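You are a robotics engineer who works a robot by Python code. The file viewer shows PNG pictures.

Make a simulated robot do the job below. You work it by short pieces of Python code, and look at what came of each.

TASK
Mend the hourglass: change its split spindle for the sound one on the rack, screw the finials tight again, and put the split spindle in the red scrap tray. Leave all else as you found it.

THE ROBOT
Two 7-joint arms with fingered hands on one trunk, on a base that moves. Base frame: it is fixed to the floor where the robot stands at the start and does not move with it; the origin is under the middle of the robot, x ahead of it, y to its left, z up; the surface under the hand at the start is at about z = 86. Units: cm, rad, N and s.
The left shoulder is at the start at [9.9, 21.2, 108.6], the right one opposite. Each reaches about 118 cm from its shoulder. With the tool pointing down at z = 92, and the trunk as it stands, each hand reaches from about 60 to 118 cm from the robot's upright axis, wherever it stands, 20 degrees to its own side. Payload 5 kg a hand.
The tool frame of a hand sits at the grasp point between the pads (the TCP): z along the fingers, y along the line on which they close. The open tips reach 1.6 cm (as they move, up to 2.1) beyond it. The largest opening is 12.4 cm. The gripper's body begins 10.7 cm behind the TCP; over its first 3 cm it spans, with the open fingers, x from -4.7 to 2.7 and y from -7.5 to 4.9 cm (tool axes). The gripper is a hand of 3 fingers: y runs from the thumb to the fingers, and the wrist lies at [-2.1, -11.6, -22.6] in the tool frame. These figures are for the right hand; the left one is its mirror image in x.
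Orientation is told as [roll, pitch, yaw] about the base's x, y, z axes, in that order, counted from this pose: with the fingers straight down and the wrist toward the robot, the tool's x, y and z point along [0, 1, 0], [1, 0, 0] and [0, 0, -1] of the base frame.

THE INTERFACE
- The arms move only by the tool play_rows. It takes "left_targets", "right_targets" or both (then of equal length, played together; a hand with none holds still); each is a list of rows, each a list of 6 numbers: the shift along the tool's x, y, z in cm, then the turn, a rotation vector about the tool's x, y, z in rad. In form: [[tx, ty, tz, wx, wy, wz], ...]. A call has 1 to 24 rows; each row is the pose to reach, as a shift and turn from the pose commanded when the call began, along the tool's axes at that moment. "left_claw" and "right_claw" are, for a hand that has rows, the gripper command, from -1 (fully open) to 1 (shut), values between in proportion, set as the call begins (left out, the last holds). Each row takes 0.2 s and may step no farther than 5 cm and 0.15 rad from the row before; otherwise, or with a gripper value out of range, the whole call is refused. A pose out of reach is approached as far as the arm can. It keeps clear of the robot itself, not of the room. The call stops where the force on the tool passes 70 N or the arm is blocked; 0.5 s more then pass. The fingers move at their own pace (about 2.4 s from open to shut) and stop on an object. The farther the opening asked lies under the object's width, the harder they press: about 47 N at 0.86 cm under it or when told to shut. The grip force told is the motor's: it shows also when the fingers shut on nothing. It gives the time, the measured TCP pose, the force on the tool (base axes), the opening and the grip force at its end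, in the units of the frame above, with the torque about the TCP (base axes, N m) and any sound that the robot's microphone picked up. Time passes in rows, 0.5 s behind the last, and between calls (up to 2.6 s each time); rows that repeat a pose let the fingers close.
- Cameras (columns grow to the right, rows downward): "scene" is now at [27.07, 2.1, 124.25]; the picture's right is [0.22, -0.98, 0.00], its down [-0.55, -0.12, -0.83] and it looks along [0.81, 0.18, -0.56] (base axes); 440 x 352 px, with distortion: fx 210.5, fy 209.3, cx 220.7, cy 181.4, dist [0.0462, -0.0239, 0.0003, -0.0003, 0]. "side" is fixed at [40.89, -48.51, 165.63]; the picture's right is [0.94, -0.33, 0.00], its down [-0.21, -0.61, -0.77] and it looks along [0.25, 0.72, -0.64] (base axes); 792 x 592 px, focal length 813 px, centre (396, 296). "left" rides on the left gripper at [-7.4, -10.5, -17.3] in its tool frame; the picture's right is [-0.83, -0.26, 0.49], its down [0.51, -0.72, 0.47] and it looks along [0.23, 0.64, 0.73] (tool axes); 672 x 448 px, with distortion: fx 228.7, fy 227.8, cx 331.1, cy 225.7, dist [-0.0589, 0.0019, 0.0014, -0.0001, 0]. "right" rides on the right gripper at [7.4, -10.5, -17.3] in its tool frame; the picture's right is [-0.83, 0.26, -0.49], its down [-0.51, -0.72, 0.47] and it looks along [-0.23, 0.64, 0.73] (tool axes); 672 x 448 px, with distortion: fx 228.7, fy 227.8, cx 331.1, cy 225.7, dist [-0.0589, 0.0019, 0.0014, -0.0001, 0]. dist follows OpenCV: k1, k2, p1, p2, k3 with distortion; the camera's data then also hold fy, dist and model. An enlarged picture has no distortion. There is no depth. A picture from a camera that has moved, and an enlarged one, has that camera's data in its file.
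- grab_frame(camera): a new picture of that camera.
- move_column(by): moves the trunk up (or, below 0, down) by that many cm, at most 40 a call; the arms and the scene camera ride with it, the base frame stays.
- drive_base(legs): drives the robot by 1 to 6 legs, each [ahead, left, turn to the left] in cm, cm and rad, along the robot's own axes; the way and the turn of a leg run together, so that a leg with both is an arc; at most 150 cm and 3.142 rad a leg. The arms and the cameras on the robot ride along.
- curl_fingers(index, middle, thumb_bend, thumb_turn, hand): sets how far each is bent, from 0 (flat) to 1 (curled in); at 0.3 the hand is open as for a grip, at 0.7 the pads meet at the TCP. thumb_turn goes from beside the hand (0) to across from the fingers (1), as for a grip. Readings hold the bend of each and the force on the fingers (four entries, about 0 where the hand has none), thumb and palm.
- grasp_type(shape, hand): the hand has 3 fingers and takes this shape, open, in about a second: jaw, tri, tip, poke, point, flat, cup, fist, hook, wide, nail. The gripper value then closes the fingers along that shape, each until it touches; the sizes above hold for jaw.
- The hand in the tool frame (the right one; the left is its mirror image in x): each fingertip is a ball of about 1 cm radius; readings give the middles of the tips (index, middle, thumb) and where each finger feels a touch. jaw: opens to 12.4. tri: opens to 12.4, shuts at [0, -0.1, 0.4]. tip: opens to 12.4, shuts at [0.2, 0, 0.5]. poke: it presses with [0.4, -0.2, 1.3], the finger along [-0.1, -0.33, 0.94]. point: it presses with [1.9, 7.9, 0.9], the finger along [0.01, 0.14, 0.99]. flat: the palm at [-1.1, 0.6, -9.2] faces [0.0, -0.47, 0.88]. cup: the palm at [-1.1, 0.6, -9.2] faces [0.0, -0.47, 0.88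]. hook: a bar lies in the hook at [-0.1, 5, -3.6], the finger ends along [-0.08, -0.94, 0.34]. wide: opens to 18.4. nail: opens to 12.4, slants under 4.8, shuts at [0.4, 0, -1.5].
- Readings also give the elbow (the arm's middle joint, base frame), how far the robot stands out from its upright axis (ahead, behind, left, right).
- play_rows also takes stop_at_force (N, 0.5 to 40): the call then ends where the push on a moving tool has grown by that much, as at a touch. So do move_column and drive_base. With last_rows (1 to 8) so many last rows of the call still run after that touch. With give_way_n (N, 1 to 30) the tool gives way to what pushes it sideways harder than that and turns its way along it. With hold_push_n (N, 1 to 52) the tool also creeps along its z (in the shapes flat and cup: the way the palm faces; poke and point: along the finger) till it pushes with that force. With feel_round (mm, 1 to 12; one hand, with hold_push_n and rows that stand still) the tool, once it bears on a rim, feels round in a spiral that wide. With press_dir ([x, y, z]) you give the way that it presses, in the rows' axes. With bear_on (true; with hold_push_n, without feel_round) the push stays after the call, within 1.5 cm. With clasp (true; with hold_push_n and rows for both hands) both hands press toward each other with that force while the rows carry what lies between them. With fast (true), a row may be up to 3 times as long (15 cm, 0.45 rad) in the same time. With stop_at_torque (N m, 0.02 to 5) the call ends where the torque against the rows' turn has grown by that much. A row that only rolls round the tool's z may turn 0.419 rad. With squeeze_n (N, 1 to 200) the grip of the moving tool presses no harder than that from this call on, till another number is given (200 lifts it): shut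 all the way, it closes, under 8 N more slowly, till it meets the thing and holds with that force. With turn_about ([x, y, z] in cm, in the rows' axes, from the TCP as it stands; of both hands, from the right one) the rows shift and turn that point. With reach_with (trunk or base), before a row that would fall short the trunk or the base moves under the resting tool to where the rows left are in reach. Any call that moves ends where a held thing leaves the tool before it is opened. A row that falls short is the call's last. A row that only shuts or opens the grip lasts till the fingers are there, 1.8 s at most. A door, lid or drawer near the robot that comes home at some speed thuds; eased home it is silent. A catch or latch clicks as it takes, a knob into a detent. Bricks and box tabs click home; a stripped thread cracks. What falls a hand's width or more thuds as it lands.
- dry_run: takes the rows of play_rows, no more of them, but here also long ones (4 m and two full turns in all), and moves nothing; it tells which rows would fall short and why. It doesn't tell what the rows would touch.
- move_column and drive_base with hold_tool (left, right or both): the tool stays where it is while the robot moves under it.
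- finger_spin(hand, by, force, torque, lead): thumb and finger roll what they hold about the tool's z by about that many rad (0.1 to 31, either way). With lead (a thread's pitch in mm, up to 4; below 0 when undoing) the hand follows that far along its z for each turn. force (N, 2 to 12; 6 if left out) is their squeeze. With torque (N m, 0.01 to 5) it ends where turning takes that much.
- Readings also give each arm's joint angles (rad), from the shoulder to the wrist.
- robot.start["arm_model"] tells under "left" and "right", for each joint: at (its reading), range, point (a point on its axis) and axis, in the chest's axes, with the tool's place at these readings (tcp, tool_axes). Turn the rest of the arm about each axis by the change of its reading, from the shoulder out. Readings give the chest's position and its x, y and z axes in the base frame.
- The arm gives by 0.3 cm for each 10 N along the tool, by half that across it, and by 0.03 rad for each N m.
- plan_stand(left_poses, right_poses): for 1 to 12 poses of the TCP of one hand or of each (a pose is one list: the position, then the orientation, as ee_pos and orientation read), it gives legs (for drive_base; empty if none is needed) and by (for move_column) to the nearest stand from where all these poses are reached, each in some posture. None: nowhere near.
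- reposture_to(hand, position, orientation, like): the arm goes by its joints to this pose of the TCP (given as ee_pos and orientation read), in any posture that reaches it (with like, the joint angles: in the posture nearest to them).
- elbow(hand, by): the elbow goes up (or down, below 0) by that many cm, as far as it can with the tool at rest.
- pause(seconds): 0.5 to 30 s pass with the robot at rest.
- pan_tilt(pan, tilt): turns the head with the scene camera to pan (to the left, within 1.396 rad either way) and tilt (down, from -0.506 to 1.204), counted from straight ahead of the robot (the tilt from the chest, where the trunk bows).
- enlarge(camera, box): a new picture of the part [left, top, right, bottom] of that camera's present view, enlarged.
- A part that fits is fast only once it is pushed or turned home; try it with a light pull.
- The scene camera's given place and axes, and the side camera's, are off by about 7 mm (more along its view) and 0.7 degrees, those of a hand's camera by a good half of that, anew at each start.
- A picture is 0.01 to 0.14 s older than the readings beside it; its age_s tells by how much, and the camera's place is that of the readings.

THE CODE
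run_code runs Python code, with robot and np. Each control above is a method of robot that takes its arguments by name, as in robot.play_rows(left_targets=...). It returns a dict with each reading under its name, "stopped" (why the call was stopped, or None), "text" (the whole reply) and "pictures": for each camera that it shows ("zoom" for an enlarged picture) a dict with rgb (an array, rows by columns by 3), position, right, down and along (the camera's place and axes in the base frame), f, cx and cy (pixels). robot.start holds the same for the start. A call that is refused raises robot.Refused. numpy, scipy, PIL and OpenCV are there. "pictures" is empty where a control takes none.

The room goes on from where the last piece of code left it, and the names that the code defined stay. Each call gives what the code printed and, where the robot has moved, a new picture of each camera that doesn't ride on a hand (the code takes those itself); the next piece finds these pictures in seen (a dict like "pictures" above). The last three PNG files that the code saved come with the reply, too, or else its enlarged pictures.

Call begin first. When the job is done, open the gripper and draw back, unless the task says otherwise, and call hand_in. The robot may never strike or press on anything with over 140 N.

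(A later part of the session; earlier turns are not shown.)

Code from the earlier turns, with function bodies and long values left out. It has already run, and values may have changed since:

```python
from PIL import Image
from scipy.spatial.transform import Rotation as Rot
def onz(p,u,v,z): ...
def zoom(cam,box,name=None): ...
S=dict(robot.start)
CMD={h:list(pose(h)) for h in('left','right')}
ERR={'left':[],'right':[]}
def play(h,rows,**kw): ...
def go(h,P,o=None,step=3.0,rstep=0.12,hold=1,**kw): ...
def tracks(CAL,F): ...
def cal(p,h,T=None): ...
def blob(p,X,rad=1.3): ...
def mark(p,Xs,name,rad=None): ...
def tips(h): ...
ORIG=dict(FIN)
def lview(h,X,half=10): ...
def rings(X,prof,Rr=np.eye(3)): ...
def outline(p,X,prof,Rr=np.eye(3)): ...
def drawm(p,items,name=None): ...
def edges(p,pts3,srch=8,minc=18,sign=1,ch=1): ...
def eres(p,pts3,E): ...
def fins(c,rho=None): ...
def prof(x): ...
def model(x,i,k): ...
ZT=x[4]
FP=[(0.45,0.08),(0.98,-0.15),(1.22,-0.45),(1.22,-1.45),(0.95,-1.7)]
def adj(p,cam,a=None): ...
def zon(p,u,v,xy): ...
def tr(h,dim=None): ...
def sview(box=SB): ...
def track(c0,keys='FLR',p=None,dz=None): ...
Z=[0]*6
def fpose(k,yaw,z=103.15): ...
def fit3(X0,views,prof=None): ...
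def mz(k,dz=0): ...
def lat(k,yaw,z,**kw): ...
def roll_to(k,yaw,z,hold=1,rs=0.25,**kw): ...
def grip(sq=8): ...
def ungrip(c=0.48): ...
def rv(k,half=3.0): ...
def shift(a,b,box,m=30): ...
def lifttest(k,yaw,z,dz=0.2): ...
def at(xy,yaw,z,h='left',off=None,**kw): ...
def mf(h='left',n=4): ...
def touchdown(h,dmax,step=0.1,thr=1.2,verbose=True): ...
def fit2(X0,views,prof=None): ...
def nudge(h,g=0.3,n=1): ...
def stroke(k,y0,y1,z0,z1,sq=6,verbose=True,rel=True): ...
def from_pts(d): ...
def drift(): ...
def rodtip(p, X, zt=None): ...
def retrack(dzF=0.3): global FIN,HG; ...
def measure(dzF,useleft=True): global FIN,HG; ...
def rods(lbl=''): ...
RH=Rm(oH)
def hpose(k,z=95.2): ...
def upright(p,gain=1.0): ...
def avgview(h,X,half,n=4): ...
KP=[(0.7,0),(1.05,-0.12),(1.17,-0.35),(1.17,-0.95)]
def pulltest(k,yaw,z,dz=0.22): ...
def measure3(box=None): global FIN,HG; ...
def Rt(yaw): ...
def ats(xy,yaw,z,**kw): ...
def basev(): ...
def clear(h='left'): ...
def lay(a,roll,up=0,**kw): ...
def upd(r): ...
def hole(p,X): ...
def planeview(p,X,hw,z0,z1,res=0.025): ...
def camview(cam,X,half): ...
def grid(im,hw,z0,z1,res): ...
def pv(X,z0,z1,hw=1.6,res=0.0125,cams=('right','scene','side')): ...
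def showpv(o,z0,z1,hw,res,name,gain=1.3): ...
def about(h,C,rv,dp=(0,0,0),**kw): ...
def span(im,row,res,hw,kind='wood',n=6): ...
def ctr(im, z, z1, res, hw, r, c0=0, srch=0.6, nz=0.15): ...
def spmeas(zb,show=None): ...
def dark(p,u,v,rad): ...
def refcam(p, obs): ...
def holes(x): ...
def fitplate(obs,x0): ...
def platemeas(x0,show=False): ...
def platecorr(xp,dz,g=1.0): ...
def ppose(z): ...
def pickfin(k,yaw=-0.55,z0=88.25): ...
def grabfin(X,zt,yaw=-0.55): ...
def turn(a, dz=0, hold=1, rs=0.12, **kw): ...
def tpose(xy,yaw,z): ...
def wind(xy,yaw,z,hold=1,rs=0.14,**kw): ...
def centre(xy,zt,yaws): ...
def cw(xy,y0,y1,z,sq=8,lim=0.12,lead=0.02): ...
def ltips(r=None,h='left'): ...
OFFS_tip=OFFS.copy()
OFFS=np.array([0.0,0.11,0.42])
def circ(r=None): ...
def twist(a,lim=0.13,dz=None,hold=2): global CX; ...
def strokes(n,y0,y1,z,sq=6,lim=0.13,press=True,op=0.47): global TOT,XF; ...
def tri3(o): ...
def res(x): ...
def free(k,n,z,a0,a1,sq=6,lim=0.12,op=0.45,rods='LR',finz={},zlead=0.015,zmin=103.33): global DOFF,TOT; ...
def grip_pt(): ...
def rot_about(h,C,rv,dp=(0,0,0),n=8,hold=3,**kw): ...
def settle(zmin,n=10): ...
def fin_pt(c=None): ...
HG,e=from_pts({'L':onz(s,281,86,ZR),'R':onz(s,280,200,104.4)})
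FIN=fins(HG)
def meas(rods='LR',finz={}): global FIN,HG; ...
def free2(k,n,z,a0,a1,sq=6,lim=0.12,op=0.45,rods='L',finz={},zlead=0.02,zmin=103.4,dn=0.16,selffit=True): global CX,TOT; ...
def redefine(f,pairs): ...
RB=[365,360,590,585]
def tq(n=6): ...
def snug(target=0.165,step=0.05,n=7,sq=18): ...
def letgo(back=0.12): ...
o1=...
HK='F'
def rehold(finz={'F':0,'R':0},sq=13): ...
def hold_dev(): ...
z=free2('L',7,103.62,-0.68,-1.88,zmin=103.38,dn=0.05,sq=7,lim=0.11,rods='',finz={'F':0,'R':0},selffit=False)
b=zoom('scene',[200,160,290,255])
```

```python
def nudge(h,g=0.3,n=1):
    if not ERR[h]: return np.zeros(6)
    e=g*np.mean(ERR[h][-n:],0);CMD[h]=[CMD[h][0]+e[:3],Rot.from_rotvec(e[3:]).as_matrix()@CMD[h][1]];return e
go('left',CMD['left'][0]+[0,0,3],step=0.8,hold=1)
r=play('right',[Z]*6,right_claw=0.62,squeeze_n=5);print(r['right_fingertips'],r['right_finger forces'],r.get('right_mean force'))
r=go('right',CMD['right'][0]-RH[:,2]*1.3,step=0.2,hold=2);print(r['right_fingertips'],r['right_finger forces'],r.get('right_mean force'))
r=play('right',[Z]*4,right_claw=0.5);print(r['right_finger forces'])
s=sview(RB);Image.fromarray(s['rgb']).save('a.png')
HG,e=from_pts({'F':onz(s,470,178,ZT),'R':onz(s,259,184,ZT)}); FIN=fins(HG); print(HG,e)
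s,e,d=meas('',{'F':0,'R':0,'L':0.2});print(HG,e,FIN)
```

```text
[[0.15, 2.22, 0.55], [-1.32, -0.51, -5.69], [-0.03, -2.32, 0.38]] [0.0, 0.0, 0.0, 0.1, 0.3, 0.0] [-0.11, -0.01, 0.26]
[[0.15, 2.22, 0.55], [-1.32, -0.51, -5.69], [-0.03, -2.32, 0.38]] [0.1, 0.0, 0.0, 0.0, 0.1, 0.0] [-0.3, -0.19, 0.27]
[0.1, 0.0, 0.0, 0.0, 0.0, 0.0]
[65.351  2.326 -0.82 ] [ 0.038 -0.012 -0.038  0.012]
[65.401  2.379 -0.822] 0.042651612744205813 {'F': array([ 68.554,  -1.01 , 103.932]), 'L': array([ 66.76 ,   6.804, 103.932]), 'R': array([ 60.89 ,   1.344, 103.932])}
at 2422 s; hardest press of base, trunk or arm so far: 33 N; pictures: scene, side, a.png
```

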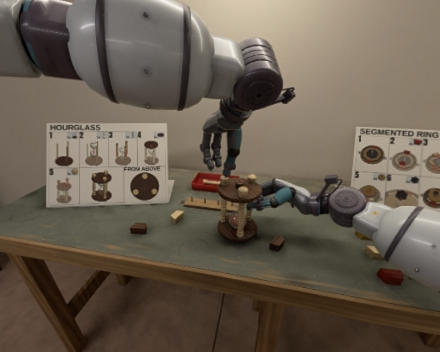

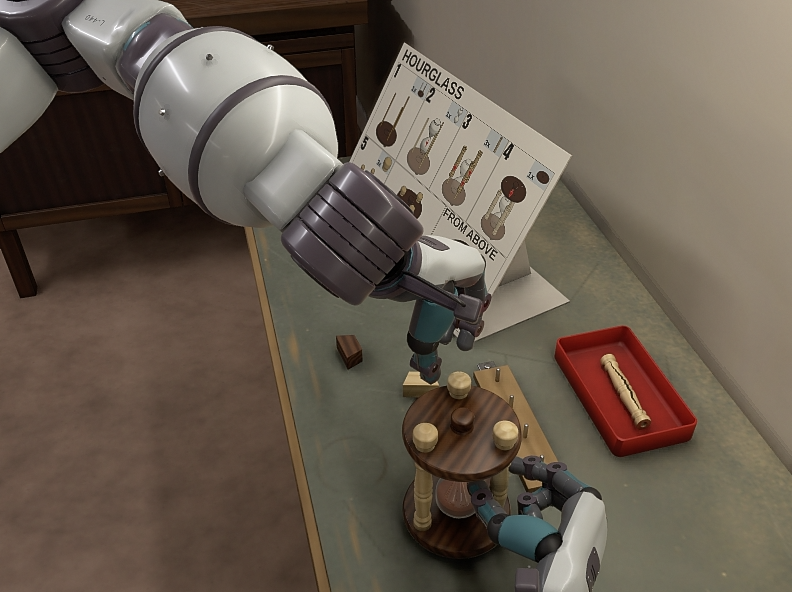

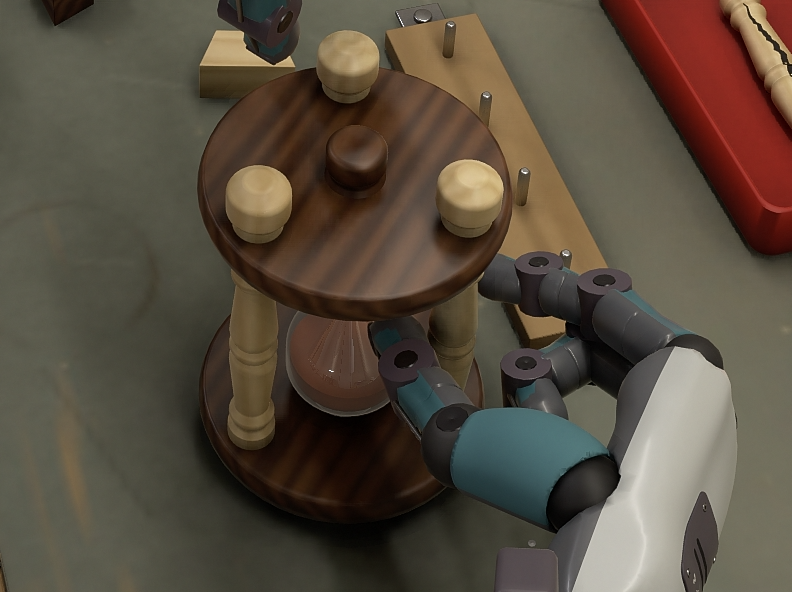

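```python
def hpose(k,z=95.2): return np.r_[FIN[k][:2],z]-RH@np.array([0.15,-0.22,0.45])
rehold(sq=12)
redefine(free2,[("hold_dev()>0.2","hold_dev()>0.14"),("        s,e,d=meas(rods,","        if HOLD and S['right_finger forces'][0]<3: print('hold lost');return z\n        s,e,d=meas(rods,")])
ats(FIN['L'],HG[2]+2.094-0.68,106,hold=2);nudge('left',0.3)
z=free2('L',6,103.45,-0.68,-1.88,zmin=103.38,dn=0.05,sq=7,lim=0.11,rods='',finz={'F':0,'R':0},selffit=False)
print(z);Image.fromarray(sview(RB)['rgb']).save('b.png')
```

```text
rehold [65.44  2.29 -0.84] 0.01 [[0.15, 0.65, 0.43], None, [0.02, -1.17, 0.43]] [-1.2, 0.49, -0.18] [28.33, -53.47, 98.82]
HG [65.6   2.23 -0.83] d [ 0.15 -0.06  0.01] off [-0.19 -0.12] z 103.56 103.45 rad 2.07 F [-0.16, 0.09, 1.04] Tz 0.01 TOT 17.9 ch 115.36 RF [-0.55, 0.06, 0.35] Rt [0.37, 0.36] 11.4
HG [65.57  2.17 -0.83] d [-0.03 -0.05 -0.  ] off [-0.41 -0.16] z 103.47 103.34 rad 2.05 F [0.55, 0.88, 1.13] Tz 0.03 TOT 19.1 ch 115.33 RF [0.3, -0.62, 0.35] Rt [0.37, 0.49] 11.2
HG [65.59  2.15 -0.83] d [ 0.02 -0.02  0.01] off [-0.21 -0.14] z 103.38 103.33 rad 2.05 F [-0.51, -0.49, 2.39] Tz -0.01 TOT 20.3 ch 115.62 RF [-0.34, 0.07, 0.57] Rt [0.44, 0.5] 11.8
HG [65.62  2.14 -0.83] d [ 0.03 -0.01 -0.01] off [-0.17  0.06] z 103.28 103.3 rad 1.99 F [0.15, -0.24, 2.05] Tz 0.0 TOT 21.5 ch 115.5 RF [-0.82, -0.04, 0.41] Rt [0.32, 0.29] 11.8
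HG [65.66  2.15 -0.84] d [ 0.04  0.02 -0.01] off [-0.06  0.11] z 103.21 103.22 rad 2.02 F [0.48, 0.86, 0.45] Tz 0.04 TOT 22.7 ch 115.67 RF [0.22, -0.2, 0.19] Rt [0.4, 0.28] 11.9
HG [65.68  2.14 -0.85] d [ 0.02 -0.01 -0.  ] off [-0.23 -0.03] z 103.41 103.21 rad 2.07 F [-1.33, 0.62, 0.2] Tz 0.0 TOT 23.9 ch 115.53 RF [0.37, -0.15, 1.34] Rt [0.39, 0.3] 11.8
103.38
at 2498 s; hardest press of base, trunk or arm so far: 33 N; pictures: scene, side, b.png
```

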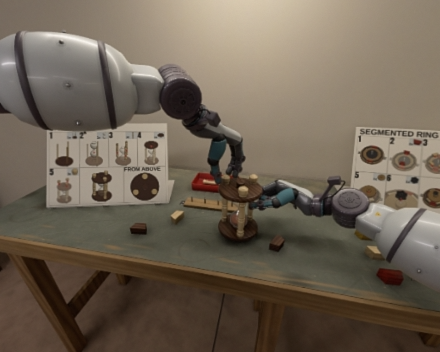

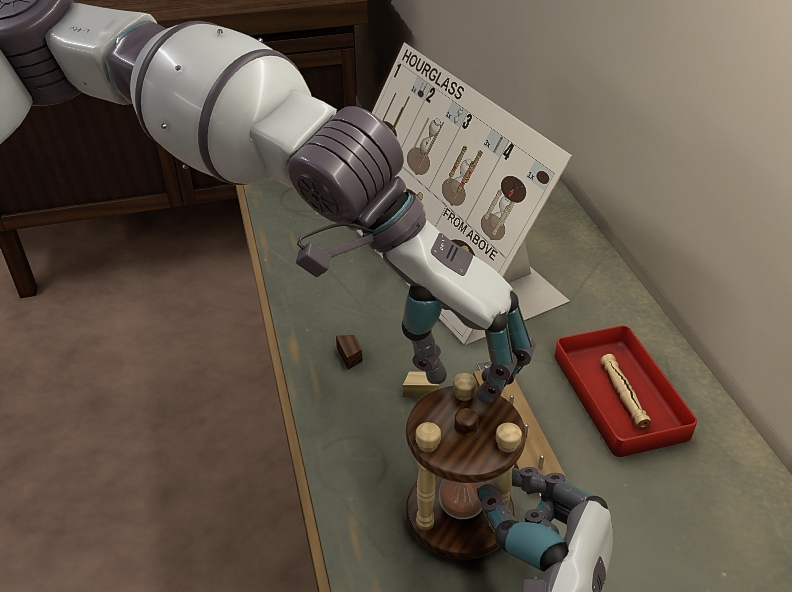

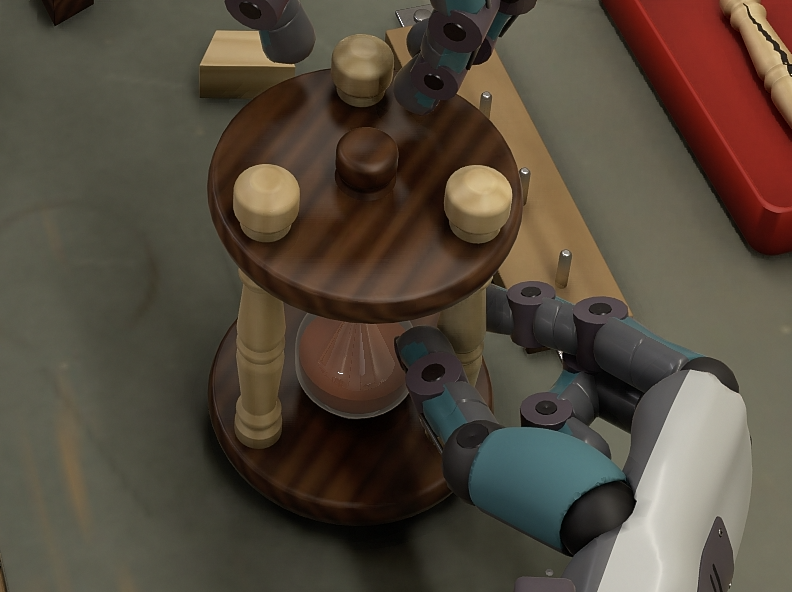

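```python
BIAS=np.array([0.03,0.02,0]);DOFF=np.array([-0.19,-0.03])
z=free2('L',3,103.38,-0.68,-1.88,zmin=103.38,dn=0.03,sq=8,lim=0.10,rods='',finz={'F':0,'R':0},selffit=False)
if S['left_finger forces'][4]<1:
    rehold(sq=13)
    z=free2('L',4,103.38,-0.68,-1.88,zmin=103.38,dn=0.03,sq=11,lim=0.10,rods='',finz={'F':0,'R':0},selffit=False)
print(tq(),S['left_orientation'],S['left_finger forces'],S['right_wrist_force'],S.get('right_touch'));Image.fromarray(sview(RB)['rgb']).save('b.png')
```

```text
HG [65.73  2.15 -0.86] d [ 0.05  0.02 -0.01] off [-0.09 -0.02] z 103.5 103.33 rad 2.07 F [-0.5, -0.17, -0.19] Tz 0.02 TOT 25.1 ch 115.46 RF [0.06, 0.18, 0.4] Rt [0.41, 0.34] 11.6
HG [65.73  2.12 -0.86] d [-0.01 -0.03  0.01] off [-0.09  0.07] z 103.48 103.29 rad 2.07 F [-0.01, -0.59, 0.05] Tz 0.05 TOT 26.3 ch 115.52 RF [-0.09, 0.41, 0.3] Rt [0.36, 0.25] 11.9
HG [65.74  2.1  -0.86] d [ 0.02 -0.02 -0.  ] off [-0.28  0.03] z 103.27 103.46 rad 2.05 F [1.1, -1.19, 0.13] Tz 0.08 TOT 27.5 ch 115.48 RF [-0.69, 1.47, 0.3] Rt [0.41, 0.19] 11.6
rehold [65.71  2.11 -0.86] 0.01 [[0.27, 0.55, 0.41], None, [-0.01, -1.3, 0.49]] [0.19, -0.03, 0.14] [28.38, -53.3, 98.7]
rehold [65.72  2.09 -0.86] 0.01 [[0.29, 0.53, 0.48], None, [-0.01, -1.39, 0.46]] [-0.15, -0.26, 0.15] [28.21, -53.77, 98.88]
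STOPPED stopped in row 5 (left hand): the torque grew by the amount asked; the commanded pose is now the measured one
HG [65.76  2.06 -0.88] d [ 0.03 -0.03 -0.02] off [-0.12  0.1 ] z 103.39 103.31 rad 2.01 F None Tz 0.11 TOT 27.8 ch 115.27 RF None Rt [0.39, 0.51] 12.6
(array([-0.003, -0.01 ,  0.11 ]), array([ 1.12, -0.55,  0.07])) [0.002, -0.046, 0.217] [7.1, 5.9, 0.0, 0.1, 8.8, 0.0] [-0.1, 0.1, -0.1] [[0.43, 0.52, 0.53], None, [0.16, -1.26, 0.54]]
at 2556 s; hardest press of base, trunk or arm so far: 33 N; pictures: scene, side, b.png
```

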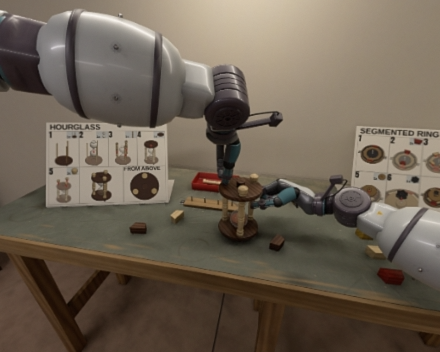

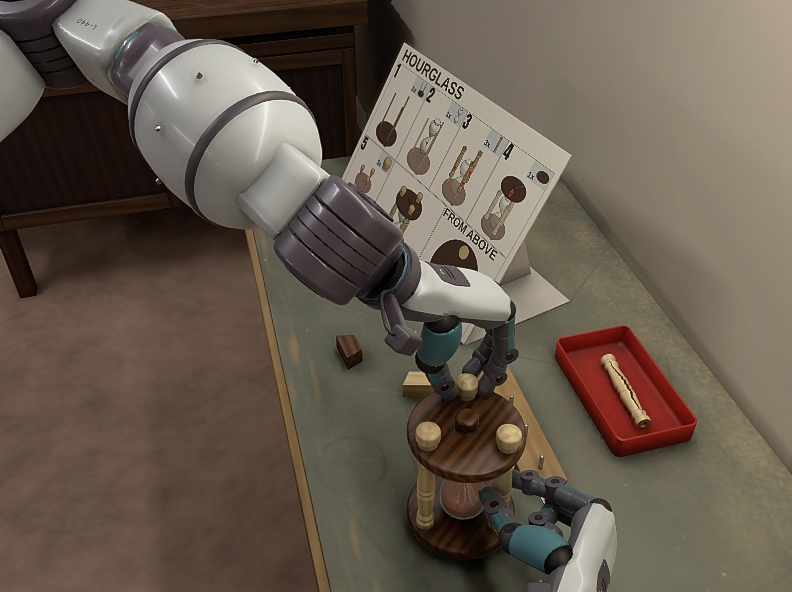

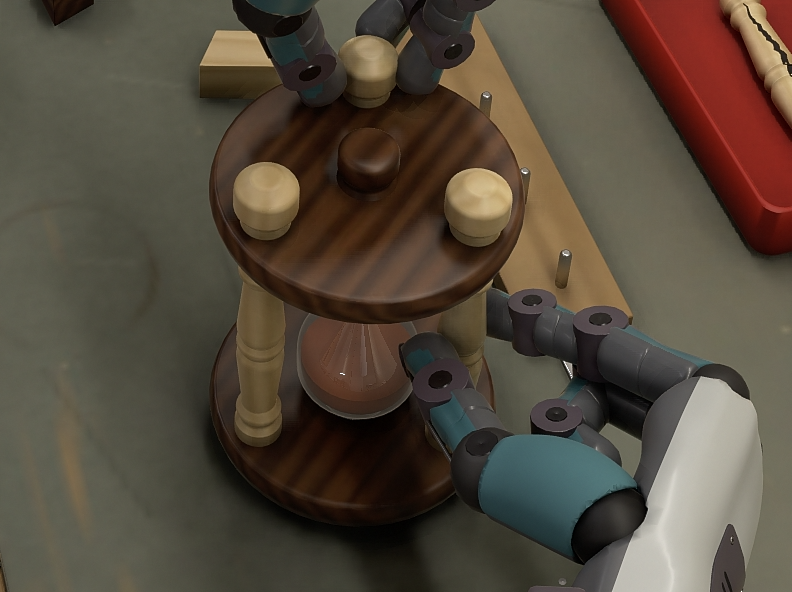

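```python
T=snug(n=9);print(S.get('right_touch'))
Image.fromarray(sview(RB)['rgb']).save('b.png')
```

```text
start [-0.028  0.012  0.005] [0.18 0.95 0.15]
0.161 [-0.008  0.028 -0.05 ] [-0.43  1.6   0.28] [14.7, 7.9, 0.0, 0.0, 17.7, 0.0] [0.01 0.22] [0.0, -1.7, 0.2] 12.8
0.113 [-0.022  0.03  -0.018] [0.4  2.05 1.6 ] [16.0, 7.6, 0.1, 0.1, 17.2, 0.0] [-0.05  0.24] [-1.3, -0.8, 0.7] 13.9
0.067 [ 0.008 -0.005  0.02 ] [1.8  1.62 3.32] [15.9, 8.4, 0.0, 0.1, 16.6, 0.0] [-0.03  0.18] [0.3, -0.1, 0.8] 13.8
0.017 [ 0.015 -0.01   0.13 ] [0.8  2.6  1.68] [13.8, 7.2, 0.0, 0.0, 16.9, 0.1] [-0.1   0.24] [-1.0, -2.6, 0.3] 13.1
-0.03 [0.028 0.002 0.165] [1.   2.28 1.23] [13.5, 7.9, 0.0, 0.0, 16.6, 0.0] [-0.03  0.22] [-1.3, -1.8, -0.3] 12.9
[[0.27, 0.52, 0.51], None, [-0.02, -1.41, 0.52]]
at 2569 s; hardest press of base, trunk or arm so far: 33 N; pictures: scene, side, b.png
```

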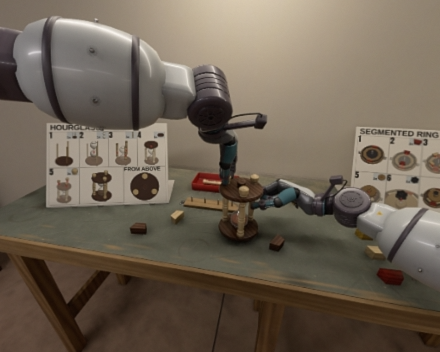

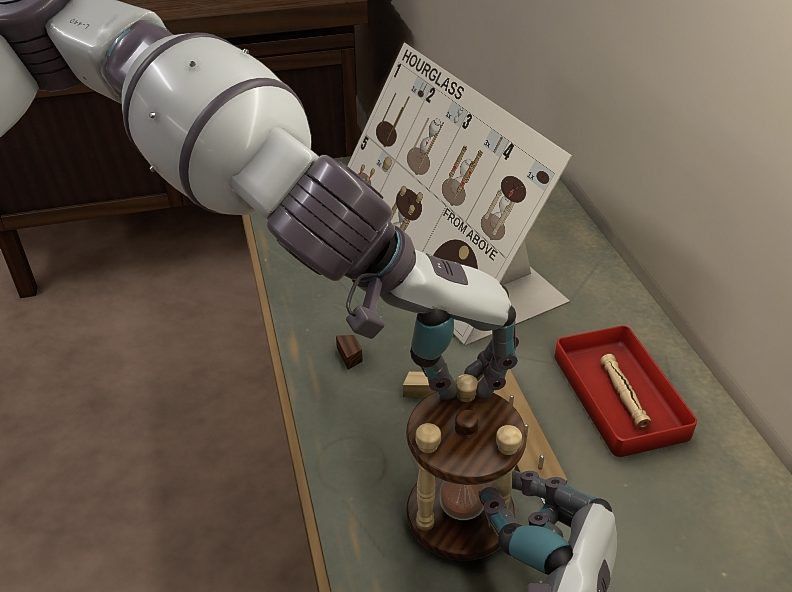

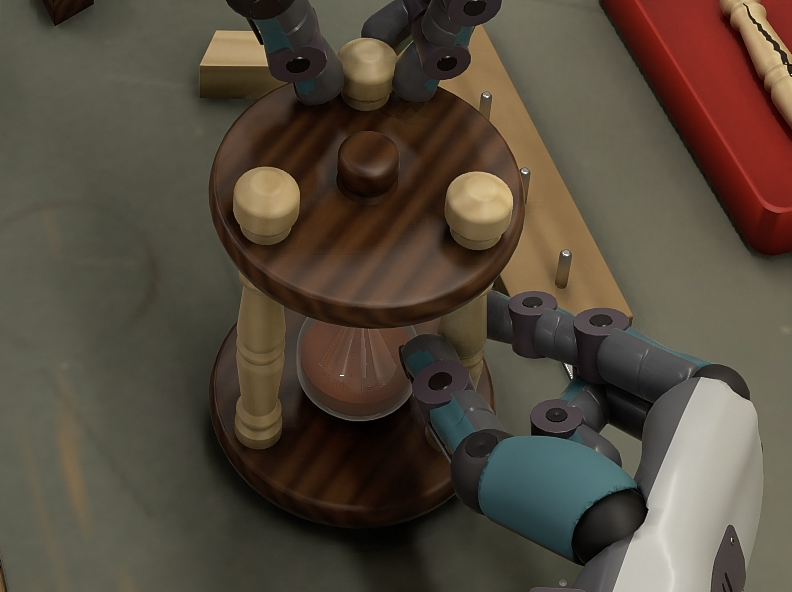

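```python
print(tq(8))
for i in range(2):
    Xc,c,rad=circ();P,R=CMD['left']
    r=rot_about('left',P+R@np.r_[(c+OFFS[:2])/2,0.42],[0,0,-0.035],n=2,hold=1);T,F=tq(6);print(r['left_orientation'][2],T,F,S['left_finger forces'],S['right_wrist_force'],S.get('right_touch'))
    if T[2]>0.178: break
```

```text
(array([0.031, 0.006, 0.144]), array([1.39, 2.2 , 1.2 ]))
-0.066 [0.017 0.012 0.137] [1.17 1.52 0.05] [12.9, 8.2, 0.0, 0.0, 16.0, 0.0] [-1.4, -1.5, -0.4] [[0.27, 0.51, 0.49], None, [0.01, -1.37, 0.51]]
-0.103 [0.023 0.008 0.14 ] [ 0.97  1.   -0.13] [12.9, 8.1, 0.1, 0.0, 16.1, 0.1] [-1.6, -0.7, 0.1] [[0.31, 0.45, 0.52], None, [-0.02, -1.35, 0.53]]
at 2577 s; hardest press of base, trunk or arm so far: 33 N; pictures: scene, side
```

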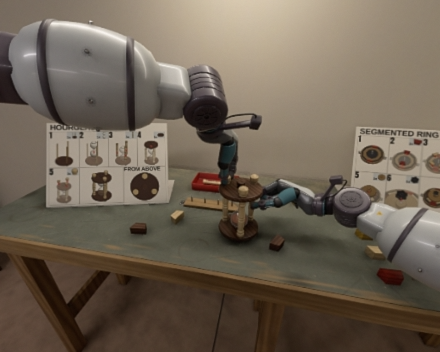

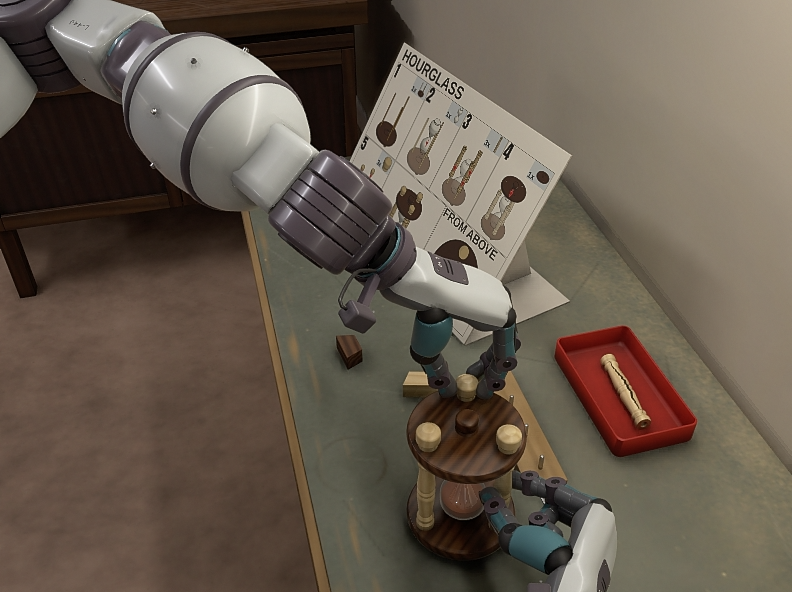

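```python
for i in range(6):
    Xc,c,rad=circ();P,R=CMD['left']
    r=rot_about('left',P+R@np.r_[(c+OFFS[:2])/2,0.42],[0,0,-0.05],n=2,hold=1);T,F=tq(6);print(r['left_orientation'][2],T,F,S['left_finger forces'],S['right_wrist_force'],S.get('right_touch'))
    if T[2]>0.165: break
```

```text
-0.15 [0.022 0.    0.13 ] [ 1.58  1.   -0.48] [13.0, 8.0, 0.0, 0.0, 15.8, 0.0] [-1.4, -0.5, 0.2] [[0.23, 0.5, 0.56], None, [0.02, -1.41, 0.49]]
-0.199 [0.027 0.028 0.173] [1.93 0.95 0.45] [12.5, 9.1, 0.0, 0.1, 14.6, 0.0] [-1.7, -0.5, 0.9] [[0.29, 0.46, 0.56], None, [0.03, -1.36, 0.51]]
at 2582 s; hardest press of base, trunk or arm so far: 33 N; pictures: scene, side
```

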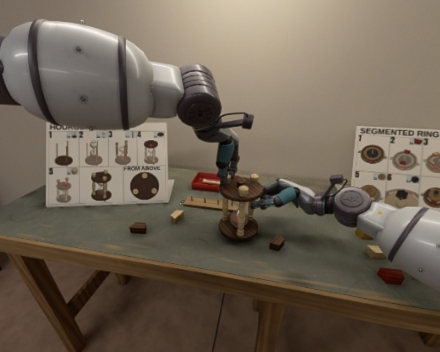

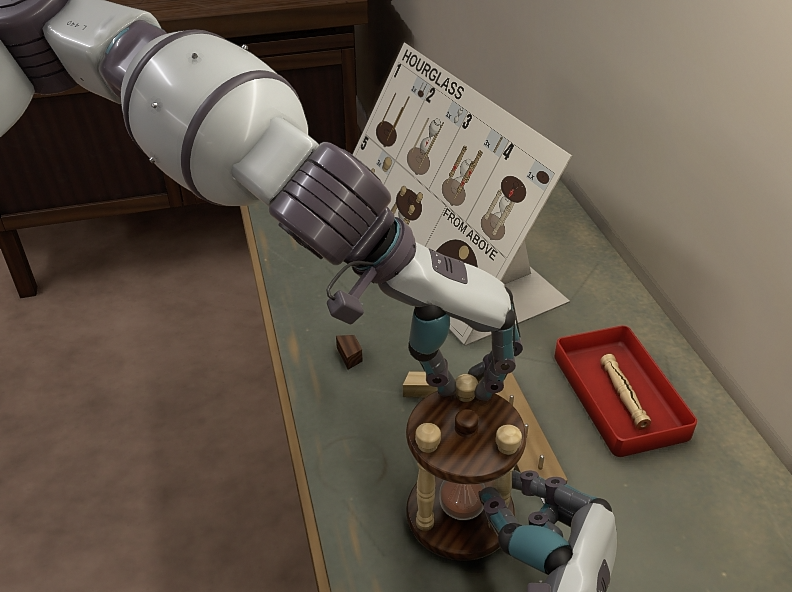

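```python
T,F=tq(12);print(T,F)
for i in range(4):
    if T[2]>0.162: break
    Xc,c,rad=circ();P,R=CMD['left']
    r=rot_about('left',P+R@np.r_[(c+OFFS[:2])/2,0.42],[0,0,-0.05],n=2,hold=1);T,F=tq(10);print(r['left_orientation'][2],T,F,S['left_finger forces'],S['right_wrist_force'],S.get('right_touch'))
```

```text
[0.027 0.028 0.152] [1.86 1.03 0.07]
-0.25 [0.025 0.056 0.165] [2.27 1.59 0.94] [13.4, 8.7, 0.1, 0.0, 15.7, 0.0] [-1.8, -1.2, 0.2] [[0.33, 0.56, 0.52], None, [0.0, -1.41, 0.39]]
at 2589 s; hardest press of base, trunk or arm so far: 33 N; pictures: scene, side
```

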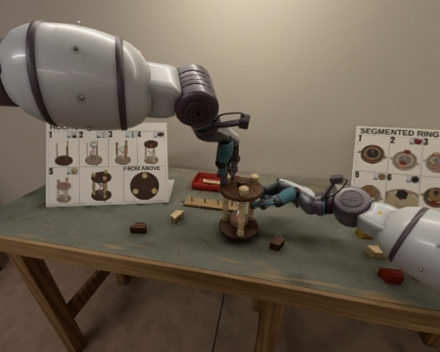

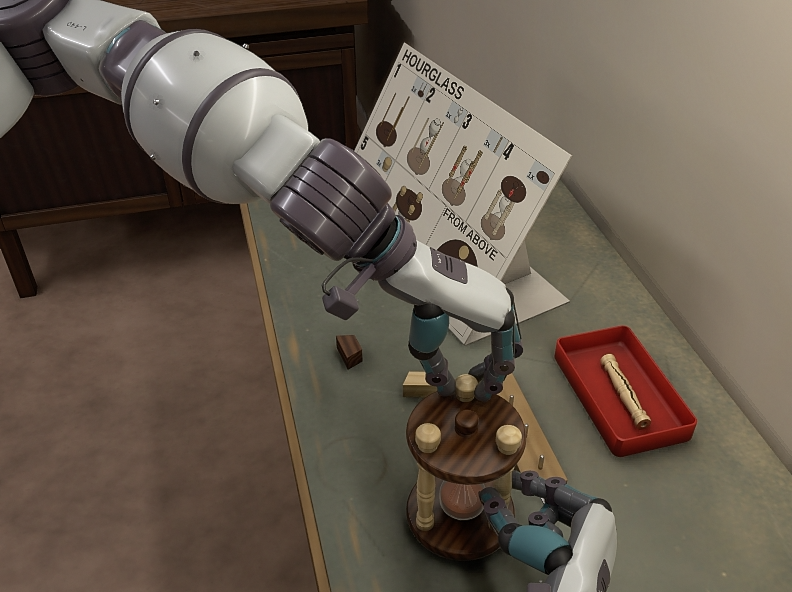

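```python
letgo(0.06)
s,e,d=meas('',{'F':0,'R':0,'L':0});print(HG,e,hold_dev())
def take(k,yaw,sq=16,z=103.36):
    xy=FIN[k][:2]+DOFF
    ats(xy,yaw,107,hold=2);nudge('left',0.4);wind(xy,yaw,z+1,hold=2);nudge('left',0.3);r=wind(xy,yaw,z,hold=2);print('pre',r['left_finger forces'])
    r=grip(6);Xc,c,rad=circ(r);print(Xc.round(2),c.round(2),round(rad,2),r['left_finger forces'])
    r=play('left',[Z]*3,left_claw=1.0,squeeze_n=sq);print(tq(4))
def steps(target=0.162,step=0.05,n=12):
    for i in range(n):
        Xc,c,rad=circ();P,R=CMD['left']
        r=rot_about('left',P+R@np.r_[(c+OFFS[:2])/2,0.42],[0,0,-step],n=2,hold=1);T,F=tq(4)
        if T[2]>target-0.015: T,F=tq(10)
        print(r['left_orientation'][2],T,F,S['left_finger forces'],c.round(2),S['right_wrist_force'],round(hold_dev(),2))
        if T[2]>target or hold_dev()>0.22 or S['right_finger forces'][0]<4: break
    return T
DOFF=np.array([-0.15,0.12])
take('R',HG[2]-2.094+1.75);T=steps(0.155,0.05,8)
```

```text
[65.789  2.062 -0.877] 0.014698582781169867 0.08000000000000002
pre [0.0, 0.0, 0.0, 0.0, 0.1, 0.0]
[ 61.13   1.36 103.37] [0.07 0.15] 2.11 [1.4, 1.9, 0.1, 0.0, 2.2, 0.0]
(array([-0.012, -0.04 , -0.01 ]), array([ 1.02, -1.1 ,  0.08]))
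-1.272 [-0.012 -0.015  0.01 ] [ 0.7  -0.78  0.52] [4.3, 6.8, 0.0, 0.1, 8.6, 0.0] [0.05 0.13] [-1.6, -0.2, 0.5] 0.09
-1.318 [-0.01  -0.022  0.035] [ 0.92 -0.68 -0.25] [7.7, 11.1, 0.0, 0.1, 12.7, 0.0] [0.2 0.1] [-2.4, 0.4, -0.5] 0.05
-1.367 [ 0.009 -0.008  0.138] [ 1.16  0.91 -0.01] [5.8, 11.7, 0.0, 0.0, 13.1, 0.0] [0.17 0.16] [-1.1, -0.4, 0.7] 0.03
-1.417 [ 0.008 -0.018  0.122] [1.4  0.88 0.12] [6.3, 10.8, 0.1, 0.0, 13.5, 0.1] [0.13 0.16] [-1.3, -1.3, -0.4] 0.08
-1.464 [ 0.028 -0.013  0.115] [2.37 0.88 0.43] [6.7, 10.6, 0.0, 0.0, 13.2, 0.0] [0.02 0.19] [-2.1, -0.8, -0.2] 0.09
-1.513 [ 0.032 -0.024  0.134] [2.97 0.6  0.01] [7.0, 11.6, 0.0, 0.0, 13.6, 0.0] [0.02 0.2 ] [-2.1, -0.7, 0.4] 0.11
-1.565 [ 0.025 -0.014  0.146] [1.58 0.58 0.07] [6.4, 11.3, 0.0, 0.0, 14.8, 0.1] [0.11 0.09] [-1.7, -1.1, -0.1] 0.06
-1.617 [ 0.027 -0.     0.163] [-0.06  0.78  0.08] [6.2, 10.6, 0.0, 0.1, 15.0, 0.1] [0.11 0.09] [-0.6, -1.8, -1.3] 0.03
at 2635 s; hardest press of base, trunk or arm so far: 33 N; pictures: scene, side, 2807_zoom.png
```

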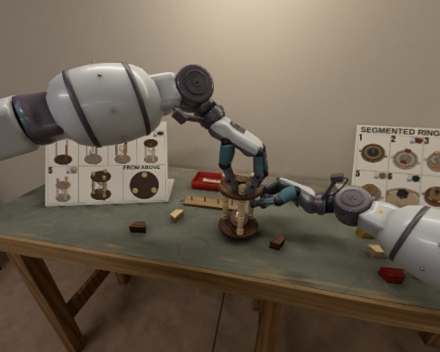

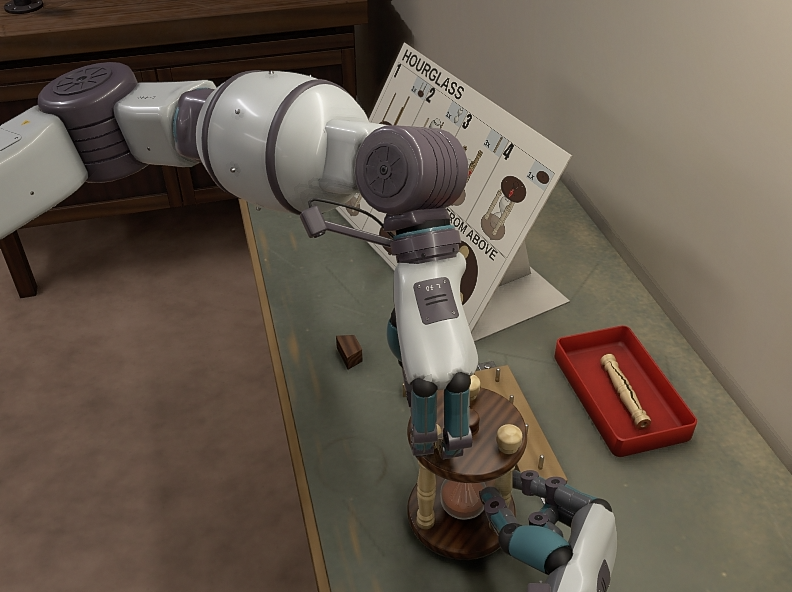

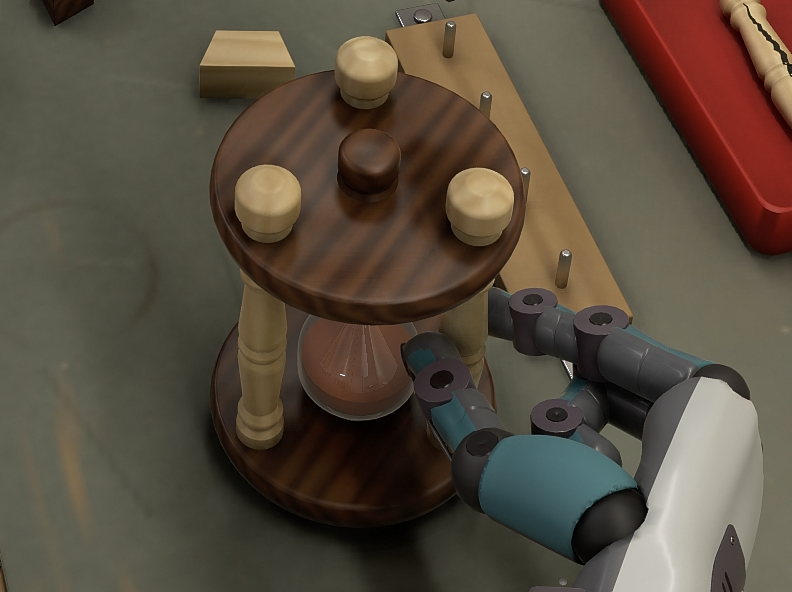

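```python
letgo(0.03)
play('right',[Z]*2,right_claw=1.0,squeeze_n=5);r=play('right',[Z]*4,right_claw=0.5);print(r['right_finger forces'])
go('right',CMD['right'][0]-RH[:,2]*3,step=0.4,hold=1);r=go('right',CMD['right'][0]-RH[:,2]*10+[0,0,3],step=1.5,hold=1);print(r['right_elbow'])
s,e,d=meas('',{'F':0,'R':0,'L':0});print(HG,e,FIN)
print(ORIG, from_pts(ORIG) if isinstance(ORIG,dict) else '')
Image.fromarray(drawm(s,[(FIN[k],FP) for k in 'FLR'])).save('a.png')
```

```text
[0.0, 0.1, 0.1, 0.0, 0.0, 0.1]
[26.18, -56.96, 100.86]
[65.789  2.062 -0.877] 0.22120635823430046 {'F': array([ 68.747,  -1.498, 103.932]), 'L': array([ 67.392,   6.404, 103.932]), 'R': array([ 61.227,   1.279, 103.932])}
{'L': array([ 60.96,   8.62, 103.75]), 'F': array([ 68.42,   5.95, 103.75]), 'R': array([ 62.41,   0.81, 103.75])} (array([63.93 ,  5.127,  0.182]), array([-0.033,  0.029,  0.062,  0.017, -0.029, -0.045]))
at 2648 s; hardest press of base, trunk or arm so far: 33 N; pictures: scene, side, a.png
```

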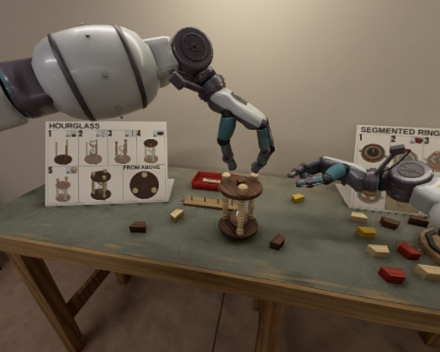

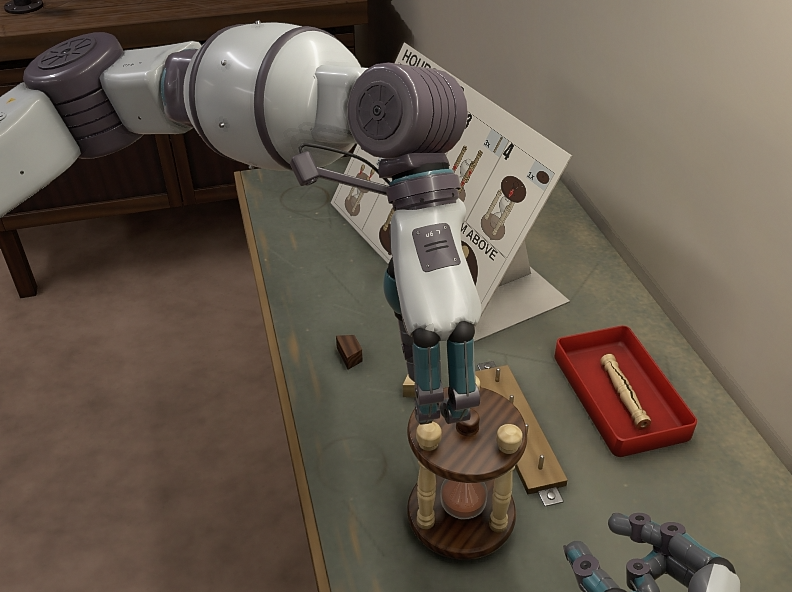

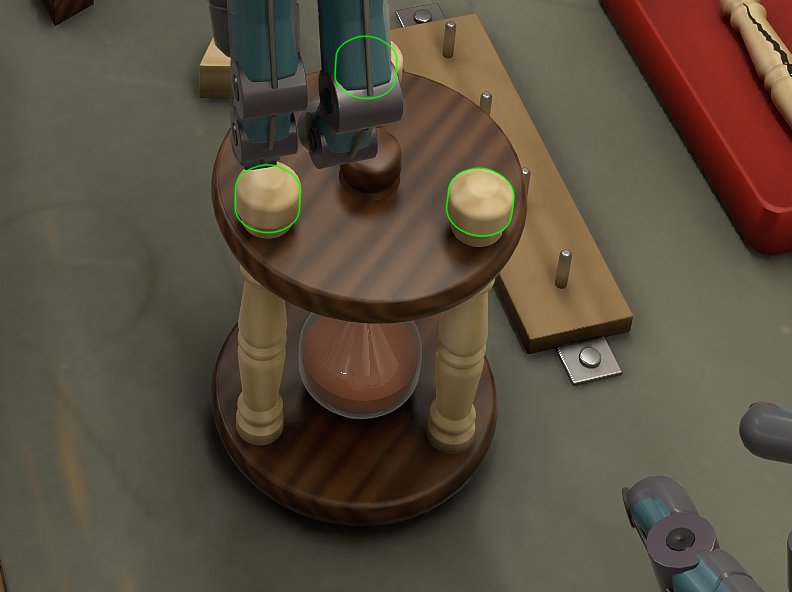

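```python
go('left',CMD['left'][0]+[0,0,4],hold=1)
upd(robot.grasp_type(shape='tip',hand='left'));OFFS_tri=OFFS.copy();OFFS=OFFS_tip.copy()
play('left',[Z]*6,left_claw=0.52)
ats(HG[:2],-0.35,110,hold=1);s,e,d=meas('',{'F':0,'R':0,'L':0});print(HG,e)
yk=HG[2]-np.pi/6;xy=HG[:2]+[-0.15,0.06]
ats(xy,yk,108,hold=2);nudge('left',0.4);ats(xy,yk,105.8,hold=2);nudge('left',0.3);r=ats(xy,yk,105.8,hold=2)
c=lview('left',np.r_[xy,103],5);K=fit2(np.r_[xy,103.5],[c],KP);print(K,xy,r['left_fingertips'])
Image.fromarray(drawm(c,[(K,KP)])).save('a.png');b=zoom('scene',[205,145,275,200]);Image.fromarray(b['rgb']).save('b.png')
```

```text
[65.893  2.113 -0.908] 0.007964601277135941
[ 65.802   2.263 103.5  ] [65.743  2.173] [[-0.22, 2.46, 0.47], [1.33, -0.4, -5.65], [0.0, -2.49, 0.41]]
Traceback (most recent call last):
  File "code167", line 8, in <module>
    Image.fromarray(drawm(c,[(K,KP)])).save('a.png');b=zoom('scene',[205,145,275,200]);Image.fromarray(b['rgb']).save('b.png')
                    ~~~~~^^^^^^^^^^^^
  File "code20", line 16, in drawm
    cv2.polylines(im,[np.round(outline(p,X,prof)*16).astype(np.int32)],True,(0,255,0),1,cv2.LINE_AA,4)
                               ~~~~~~~^^^^^^^^^^
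  File "code20", line 12, in outline
    uv=proj(p,rings(X,prof,Rr));return uv[ConvexHull(uv).vertices]
  File "code3", line 26, in proj
    uv,_=cv2.projectPoints(c,np.zeros(3),np.zeros(3),K(p),np.array(d,float) if d is not None else np.zeros(5))
                                                     ~^^^
TypeError: 'numpy.ndarray' object is not callable
at 2660 s; hardest press of base, trunk or arm so far: 33 N; pictures: scene, side, 2924_zoom.png, 2929_zoom.png
```

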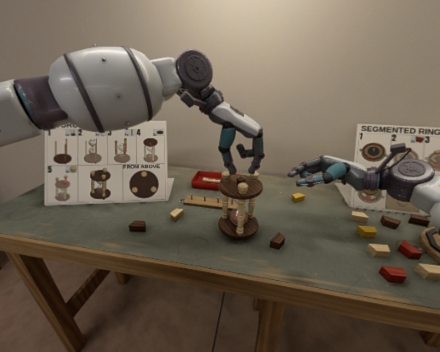

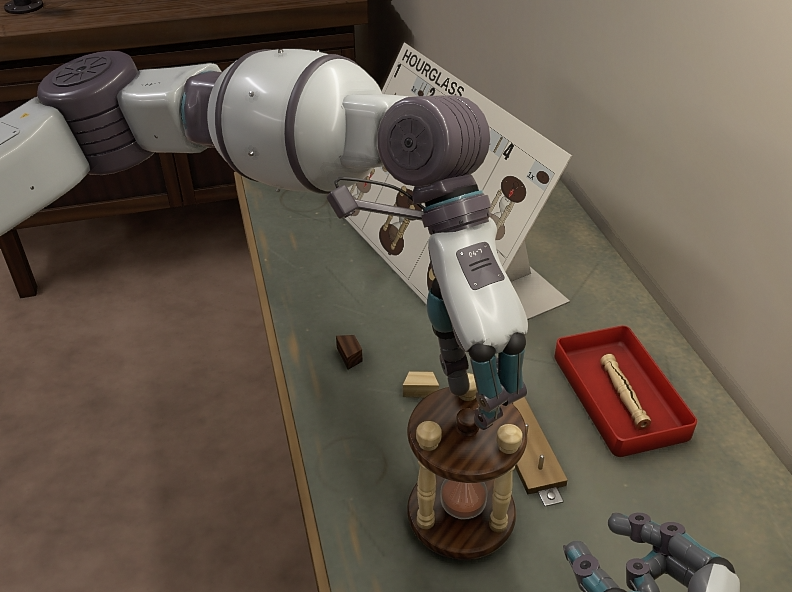

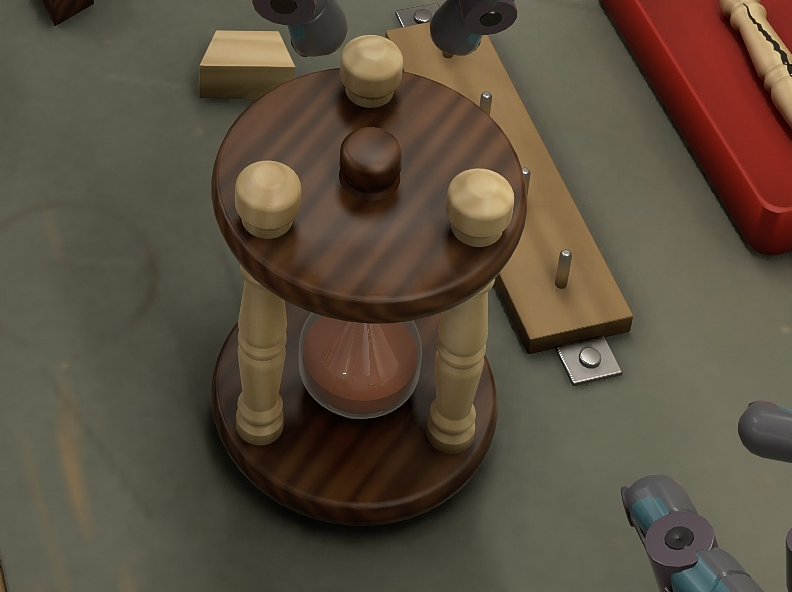

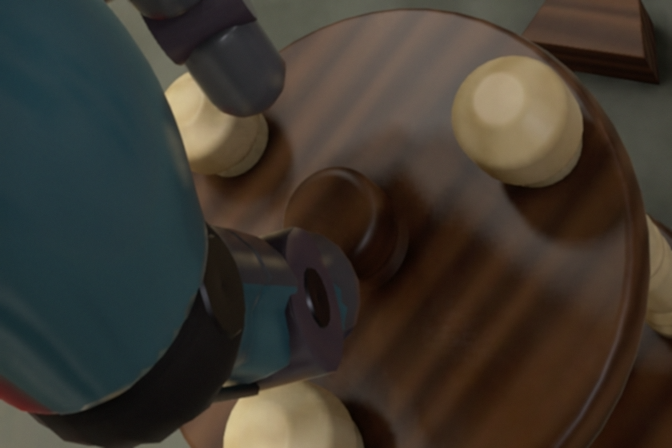

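```python
KN=K.copy()
def K(p): return np.array([[p['f'],0,p['cx']],[0,p.get('fy',p['f']) or p['f'],p['cy']],[0,0,1.]])
print(fit2(np.r_[xy,103.5],[c],KP))
xy=(KN[:2]+xy)/2
play('left',[Z]*3,left_claw=0.56)
for zz in (104.8,104.2,103.7,103.3,103.1):
    r=ats(xy,yk,zz,step=0.25,hold=2);print(zz,r['left_finger forces'],r.get('left_touch'),ERR['left'][-1][:3],r['left_fingertips'])
    if max(r['left_finger forces'])>0.5: break
c=lview('left',np.r_[xy,103],5);b=zoom('scene',[205,145,275,200])
```

```text
[ 65.802   2.263 103.5  ]
104.8 [0.1, 0.1, 0.0, 0.0, 0.0, 0.0] None [ 0.076 -0.075 -0.098] [[-0.24, 2.4, 0.5], [1.32, -0.45, -5.75], [0.0, -2.48, 0.4]]
104.2 [0.0, 0.1, 0.1, 0.0, 0.0, 0.0] None [ 0.106 -0.015 -0.148] [[-0.24, 2.4, 0.5], [1.32, -0.45, -5.75], [0.0, -2.48, 0.4]]
103.7 [0.1, 0.0, 0.0, 0.0, 0.1, 0.0] None [ 0.146  0.085 -0.068] [[-0.24, 2.4, 0.5], [1.32, -0.45, -5.75], [0.0, -2.48, 0.4]]
103.3 [0.0, 0.0, 0.0, 0.0, 0.0, 0.0] None [-0.074  0.055  0.072] [[-0.24, 2.4, 0.5], [1.32, -0.45, -5.75], [0.0, -2.48, 0.4]]
103.1 [0.0, 0.0, 0.1, 0.1, 0.0, 0.0] None [-0.054  0.115  0.122] [[-0.25, 2.35, 0.6], [1.32, -0.45, -5.75], [0.0, -2.48, 0.4]]
at 2666 s; hardest press of base, trunk or arm so far: 33 N; pictures: scene, side, 2938_zoom.png, 2939_zoom.png
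```

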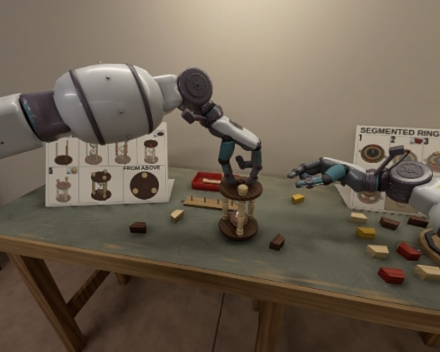

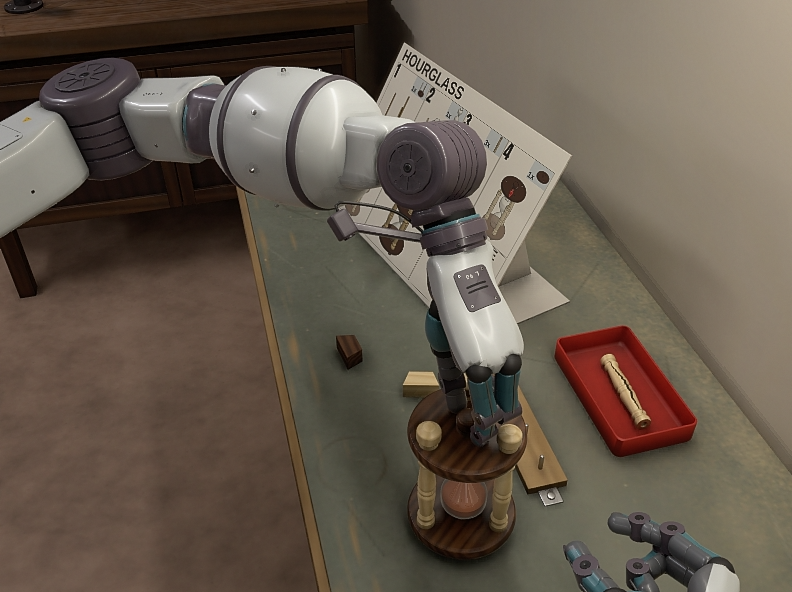

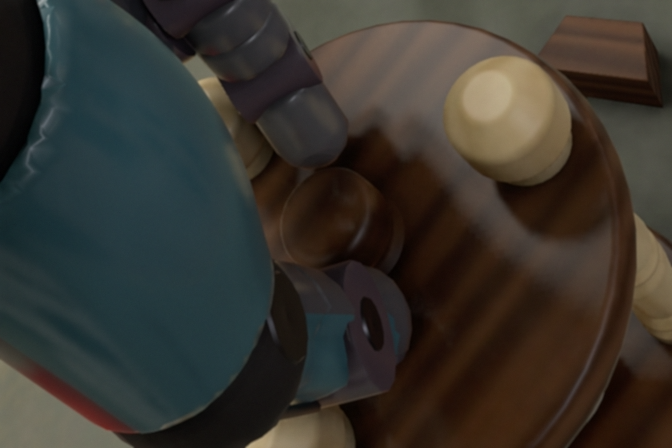

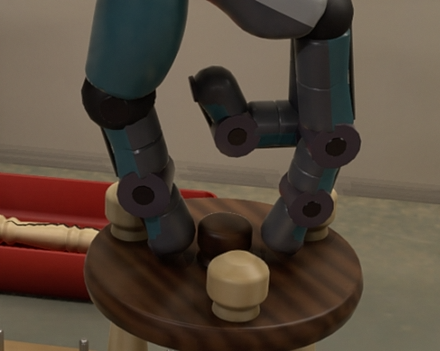

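```python
r=go('left',CMD['left'][0]-[0,0,0.12],hold=2);print(r['left_finger forces'],r.get('left_mean force'))
r=grip(7);r=play('left',[Z]*3,left_claw=1.0,squeeze_n=7);print(r.get('left_touch'),r['left_fingertips'],r.get('left_mean force'))
r=play('left',[Z]*5,left_claw=1.0,squeeze_n=16);print(r.get('left_touch'),r['left_fingertips'],r.get('left_mean force'),r['left_finger forces'])
t=[t for t in (r.get('left_touch') or []) if t]
if len(t)==2 and abs(np.mean([x[0] for x in t])+0.1)<0.2:
    for i in range(3):
        r=go('left',CMD['left'][0]+[0,0,0.25],step=0.1,hold=3);print(r.get('left_mean force'),r['left_ft_torque'],r.get('left_touch'))
c=lview('left',np.r_[xy,103],5);b=zoom('scene',[195,145,295,250])
```

```text
[0.1, 0.0, 0.1, 0.0, 0.0, 0.0] [-0.05, 0.52, 4.43]
None [[-0.52, 0.3, 0.39], [1.32, -0.33, -7.08], [0.25, -0.83, 0.3]] [-1.06, 0.6, 3.5]
None [[-0.62, -0.79, 0.13], [1.31, -0.46, -6.81], [0.68, -0.17, 0.1]] [-0.9, 0.07, 1.22] [0.0, 0.0, 0.0, 0.1, 0.0, 0.0]
at 2673 s; hardest press of base, trunk or arm so far: 33 N; pictures: scene, side, 2947_zoom.png, 2948_zoom.png
```

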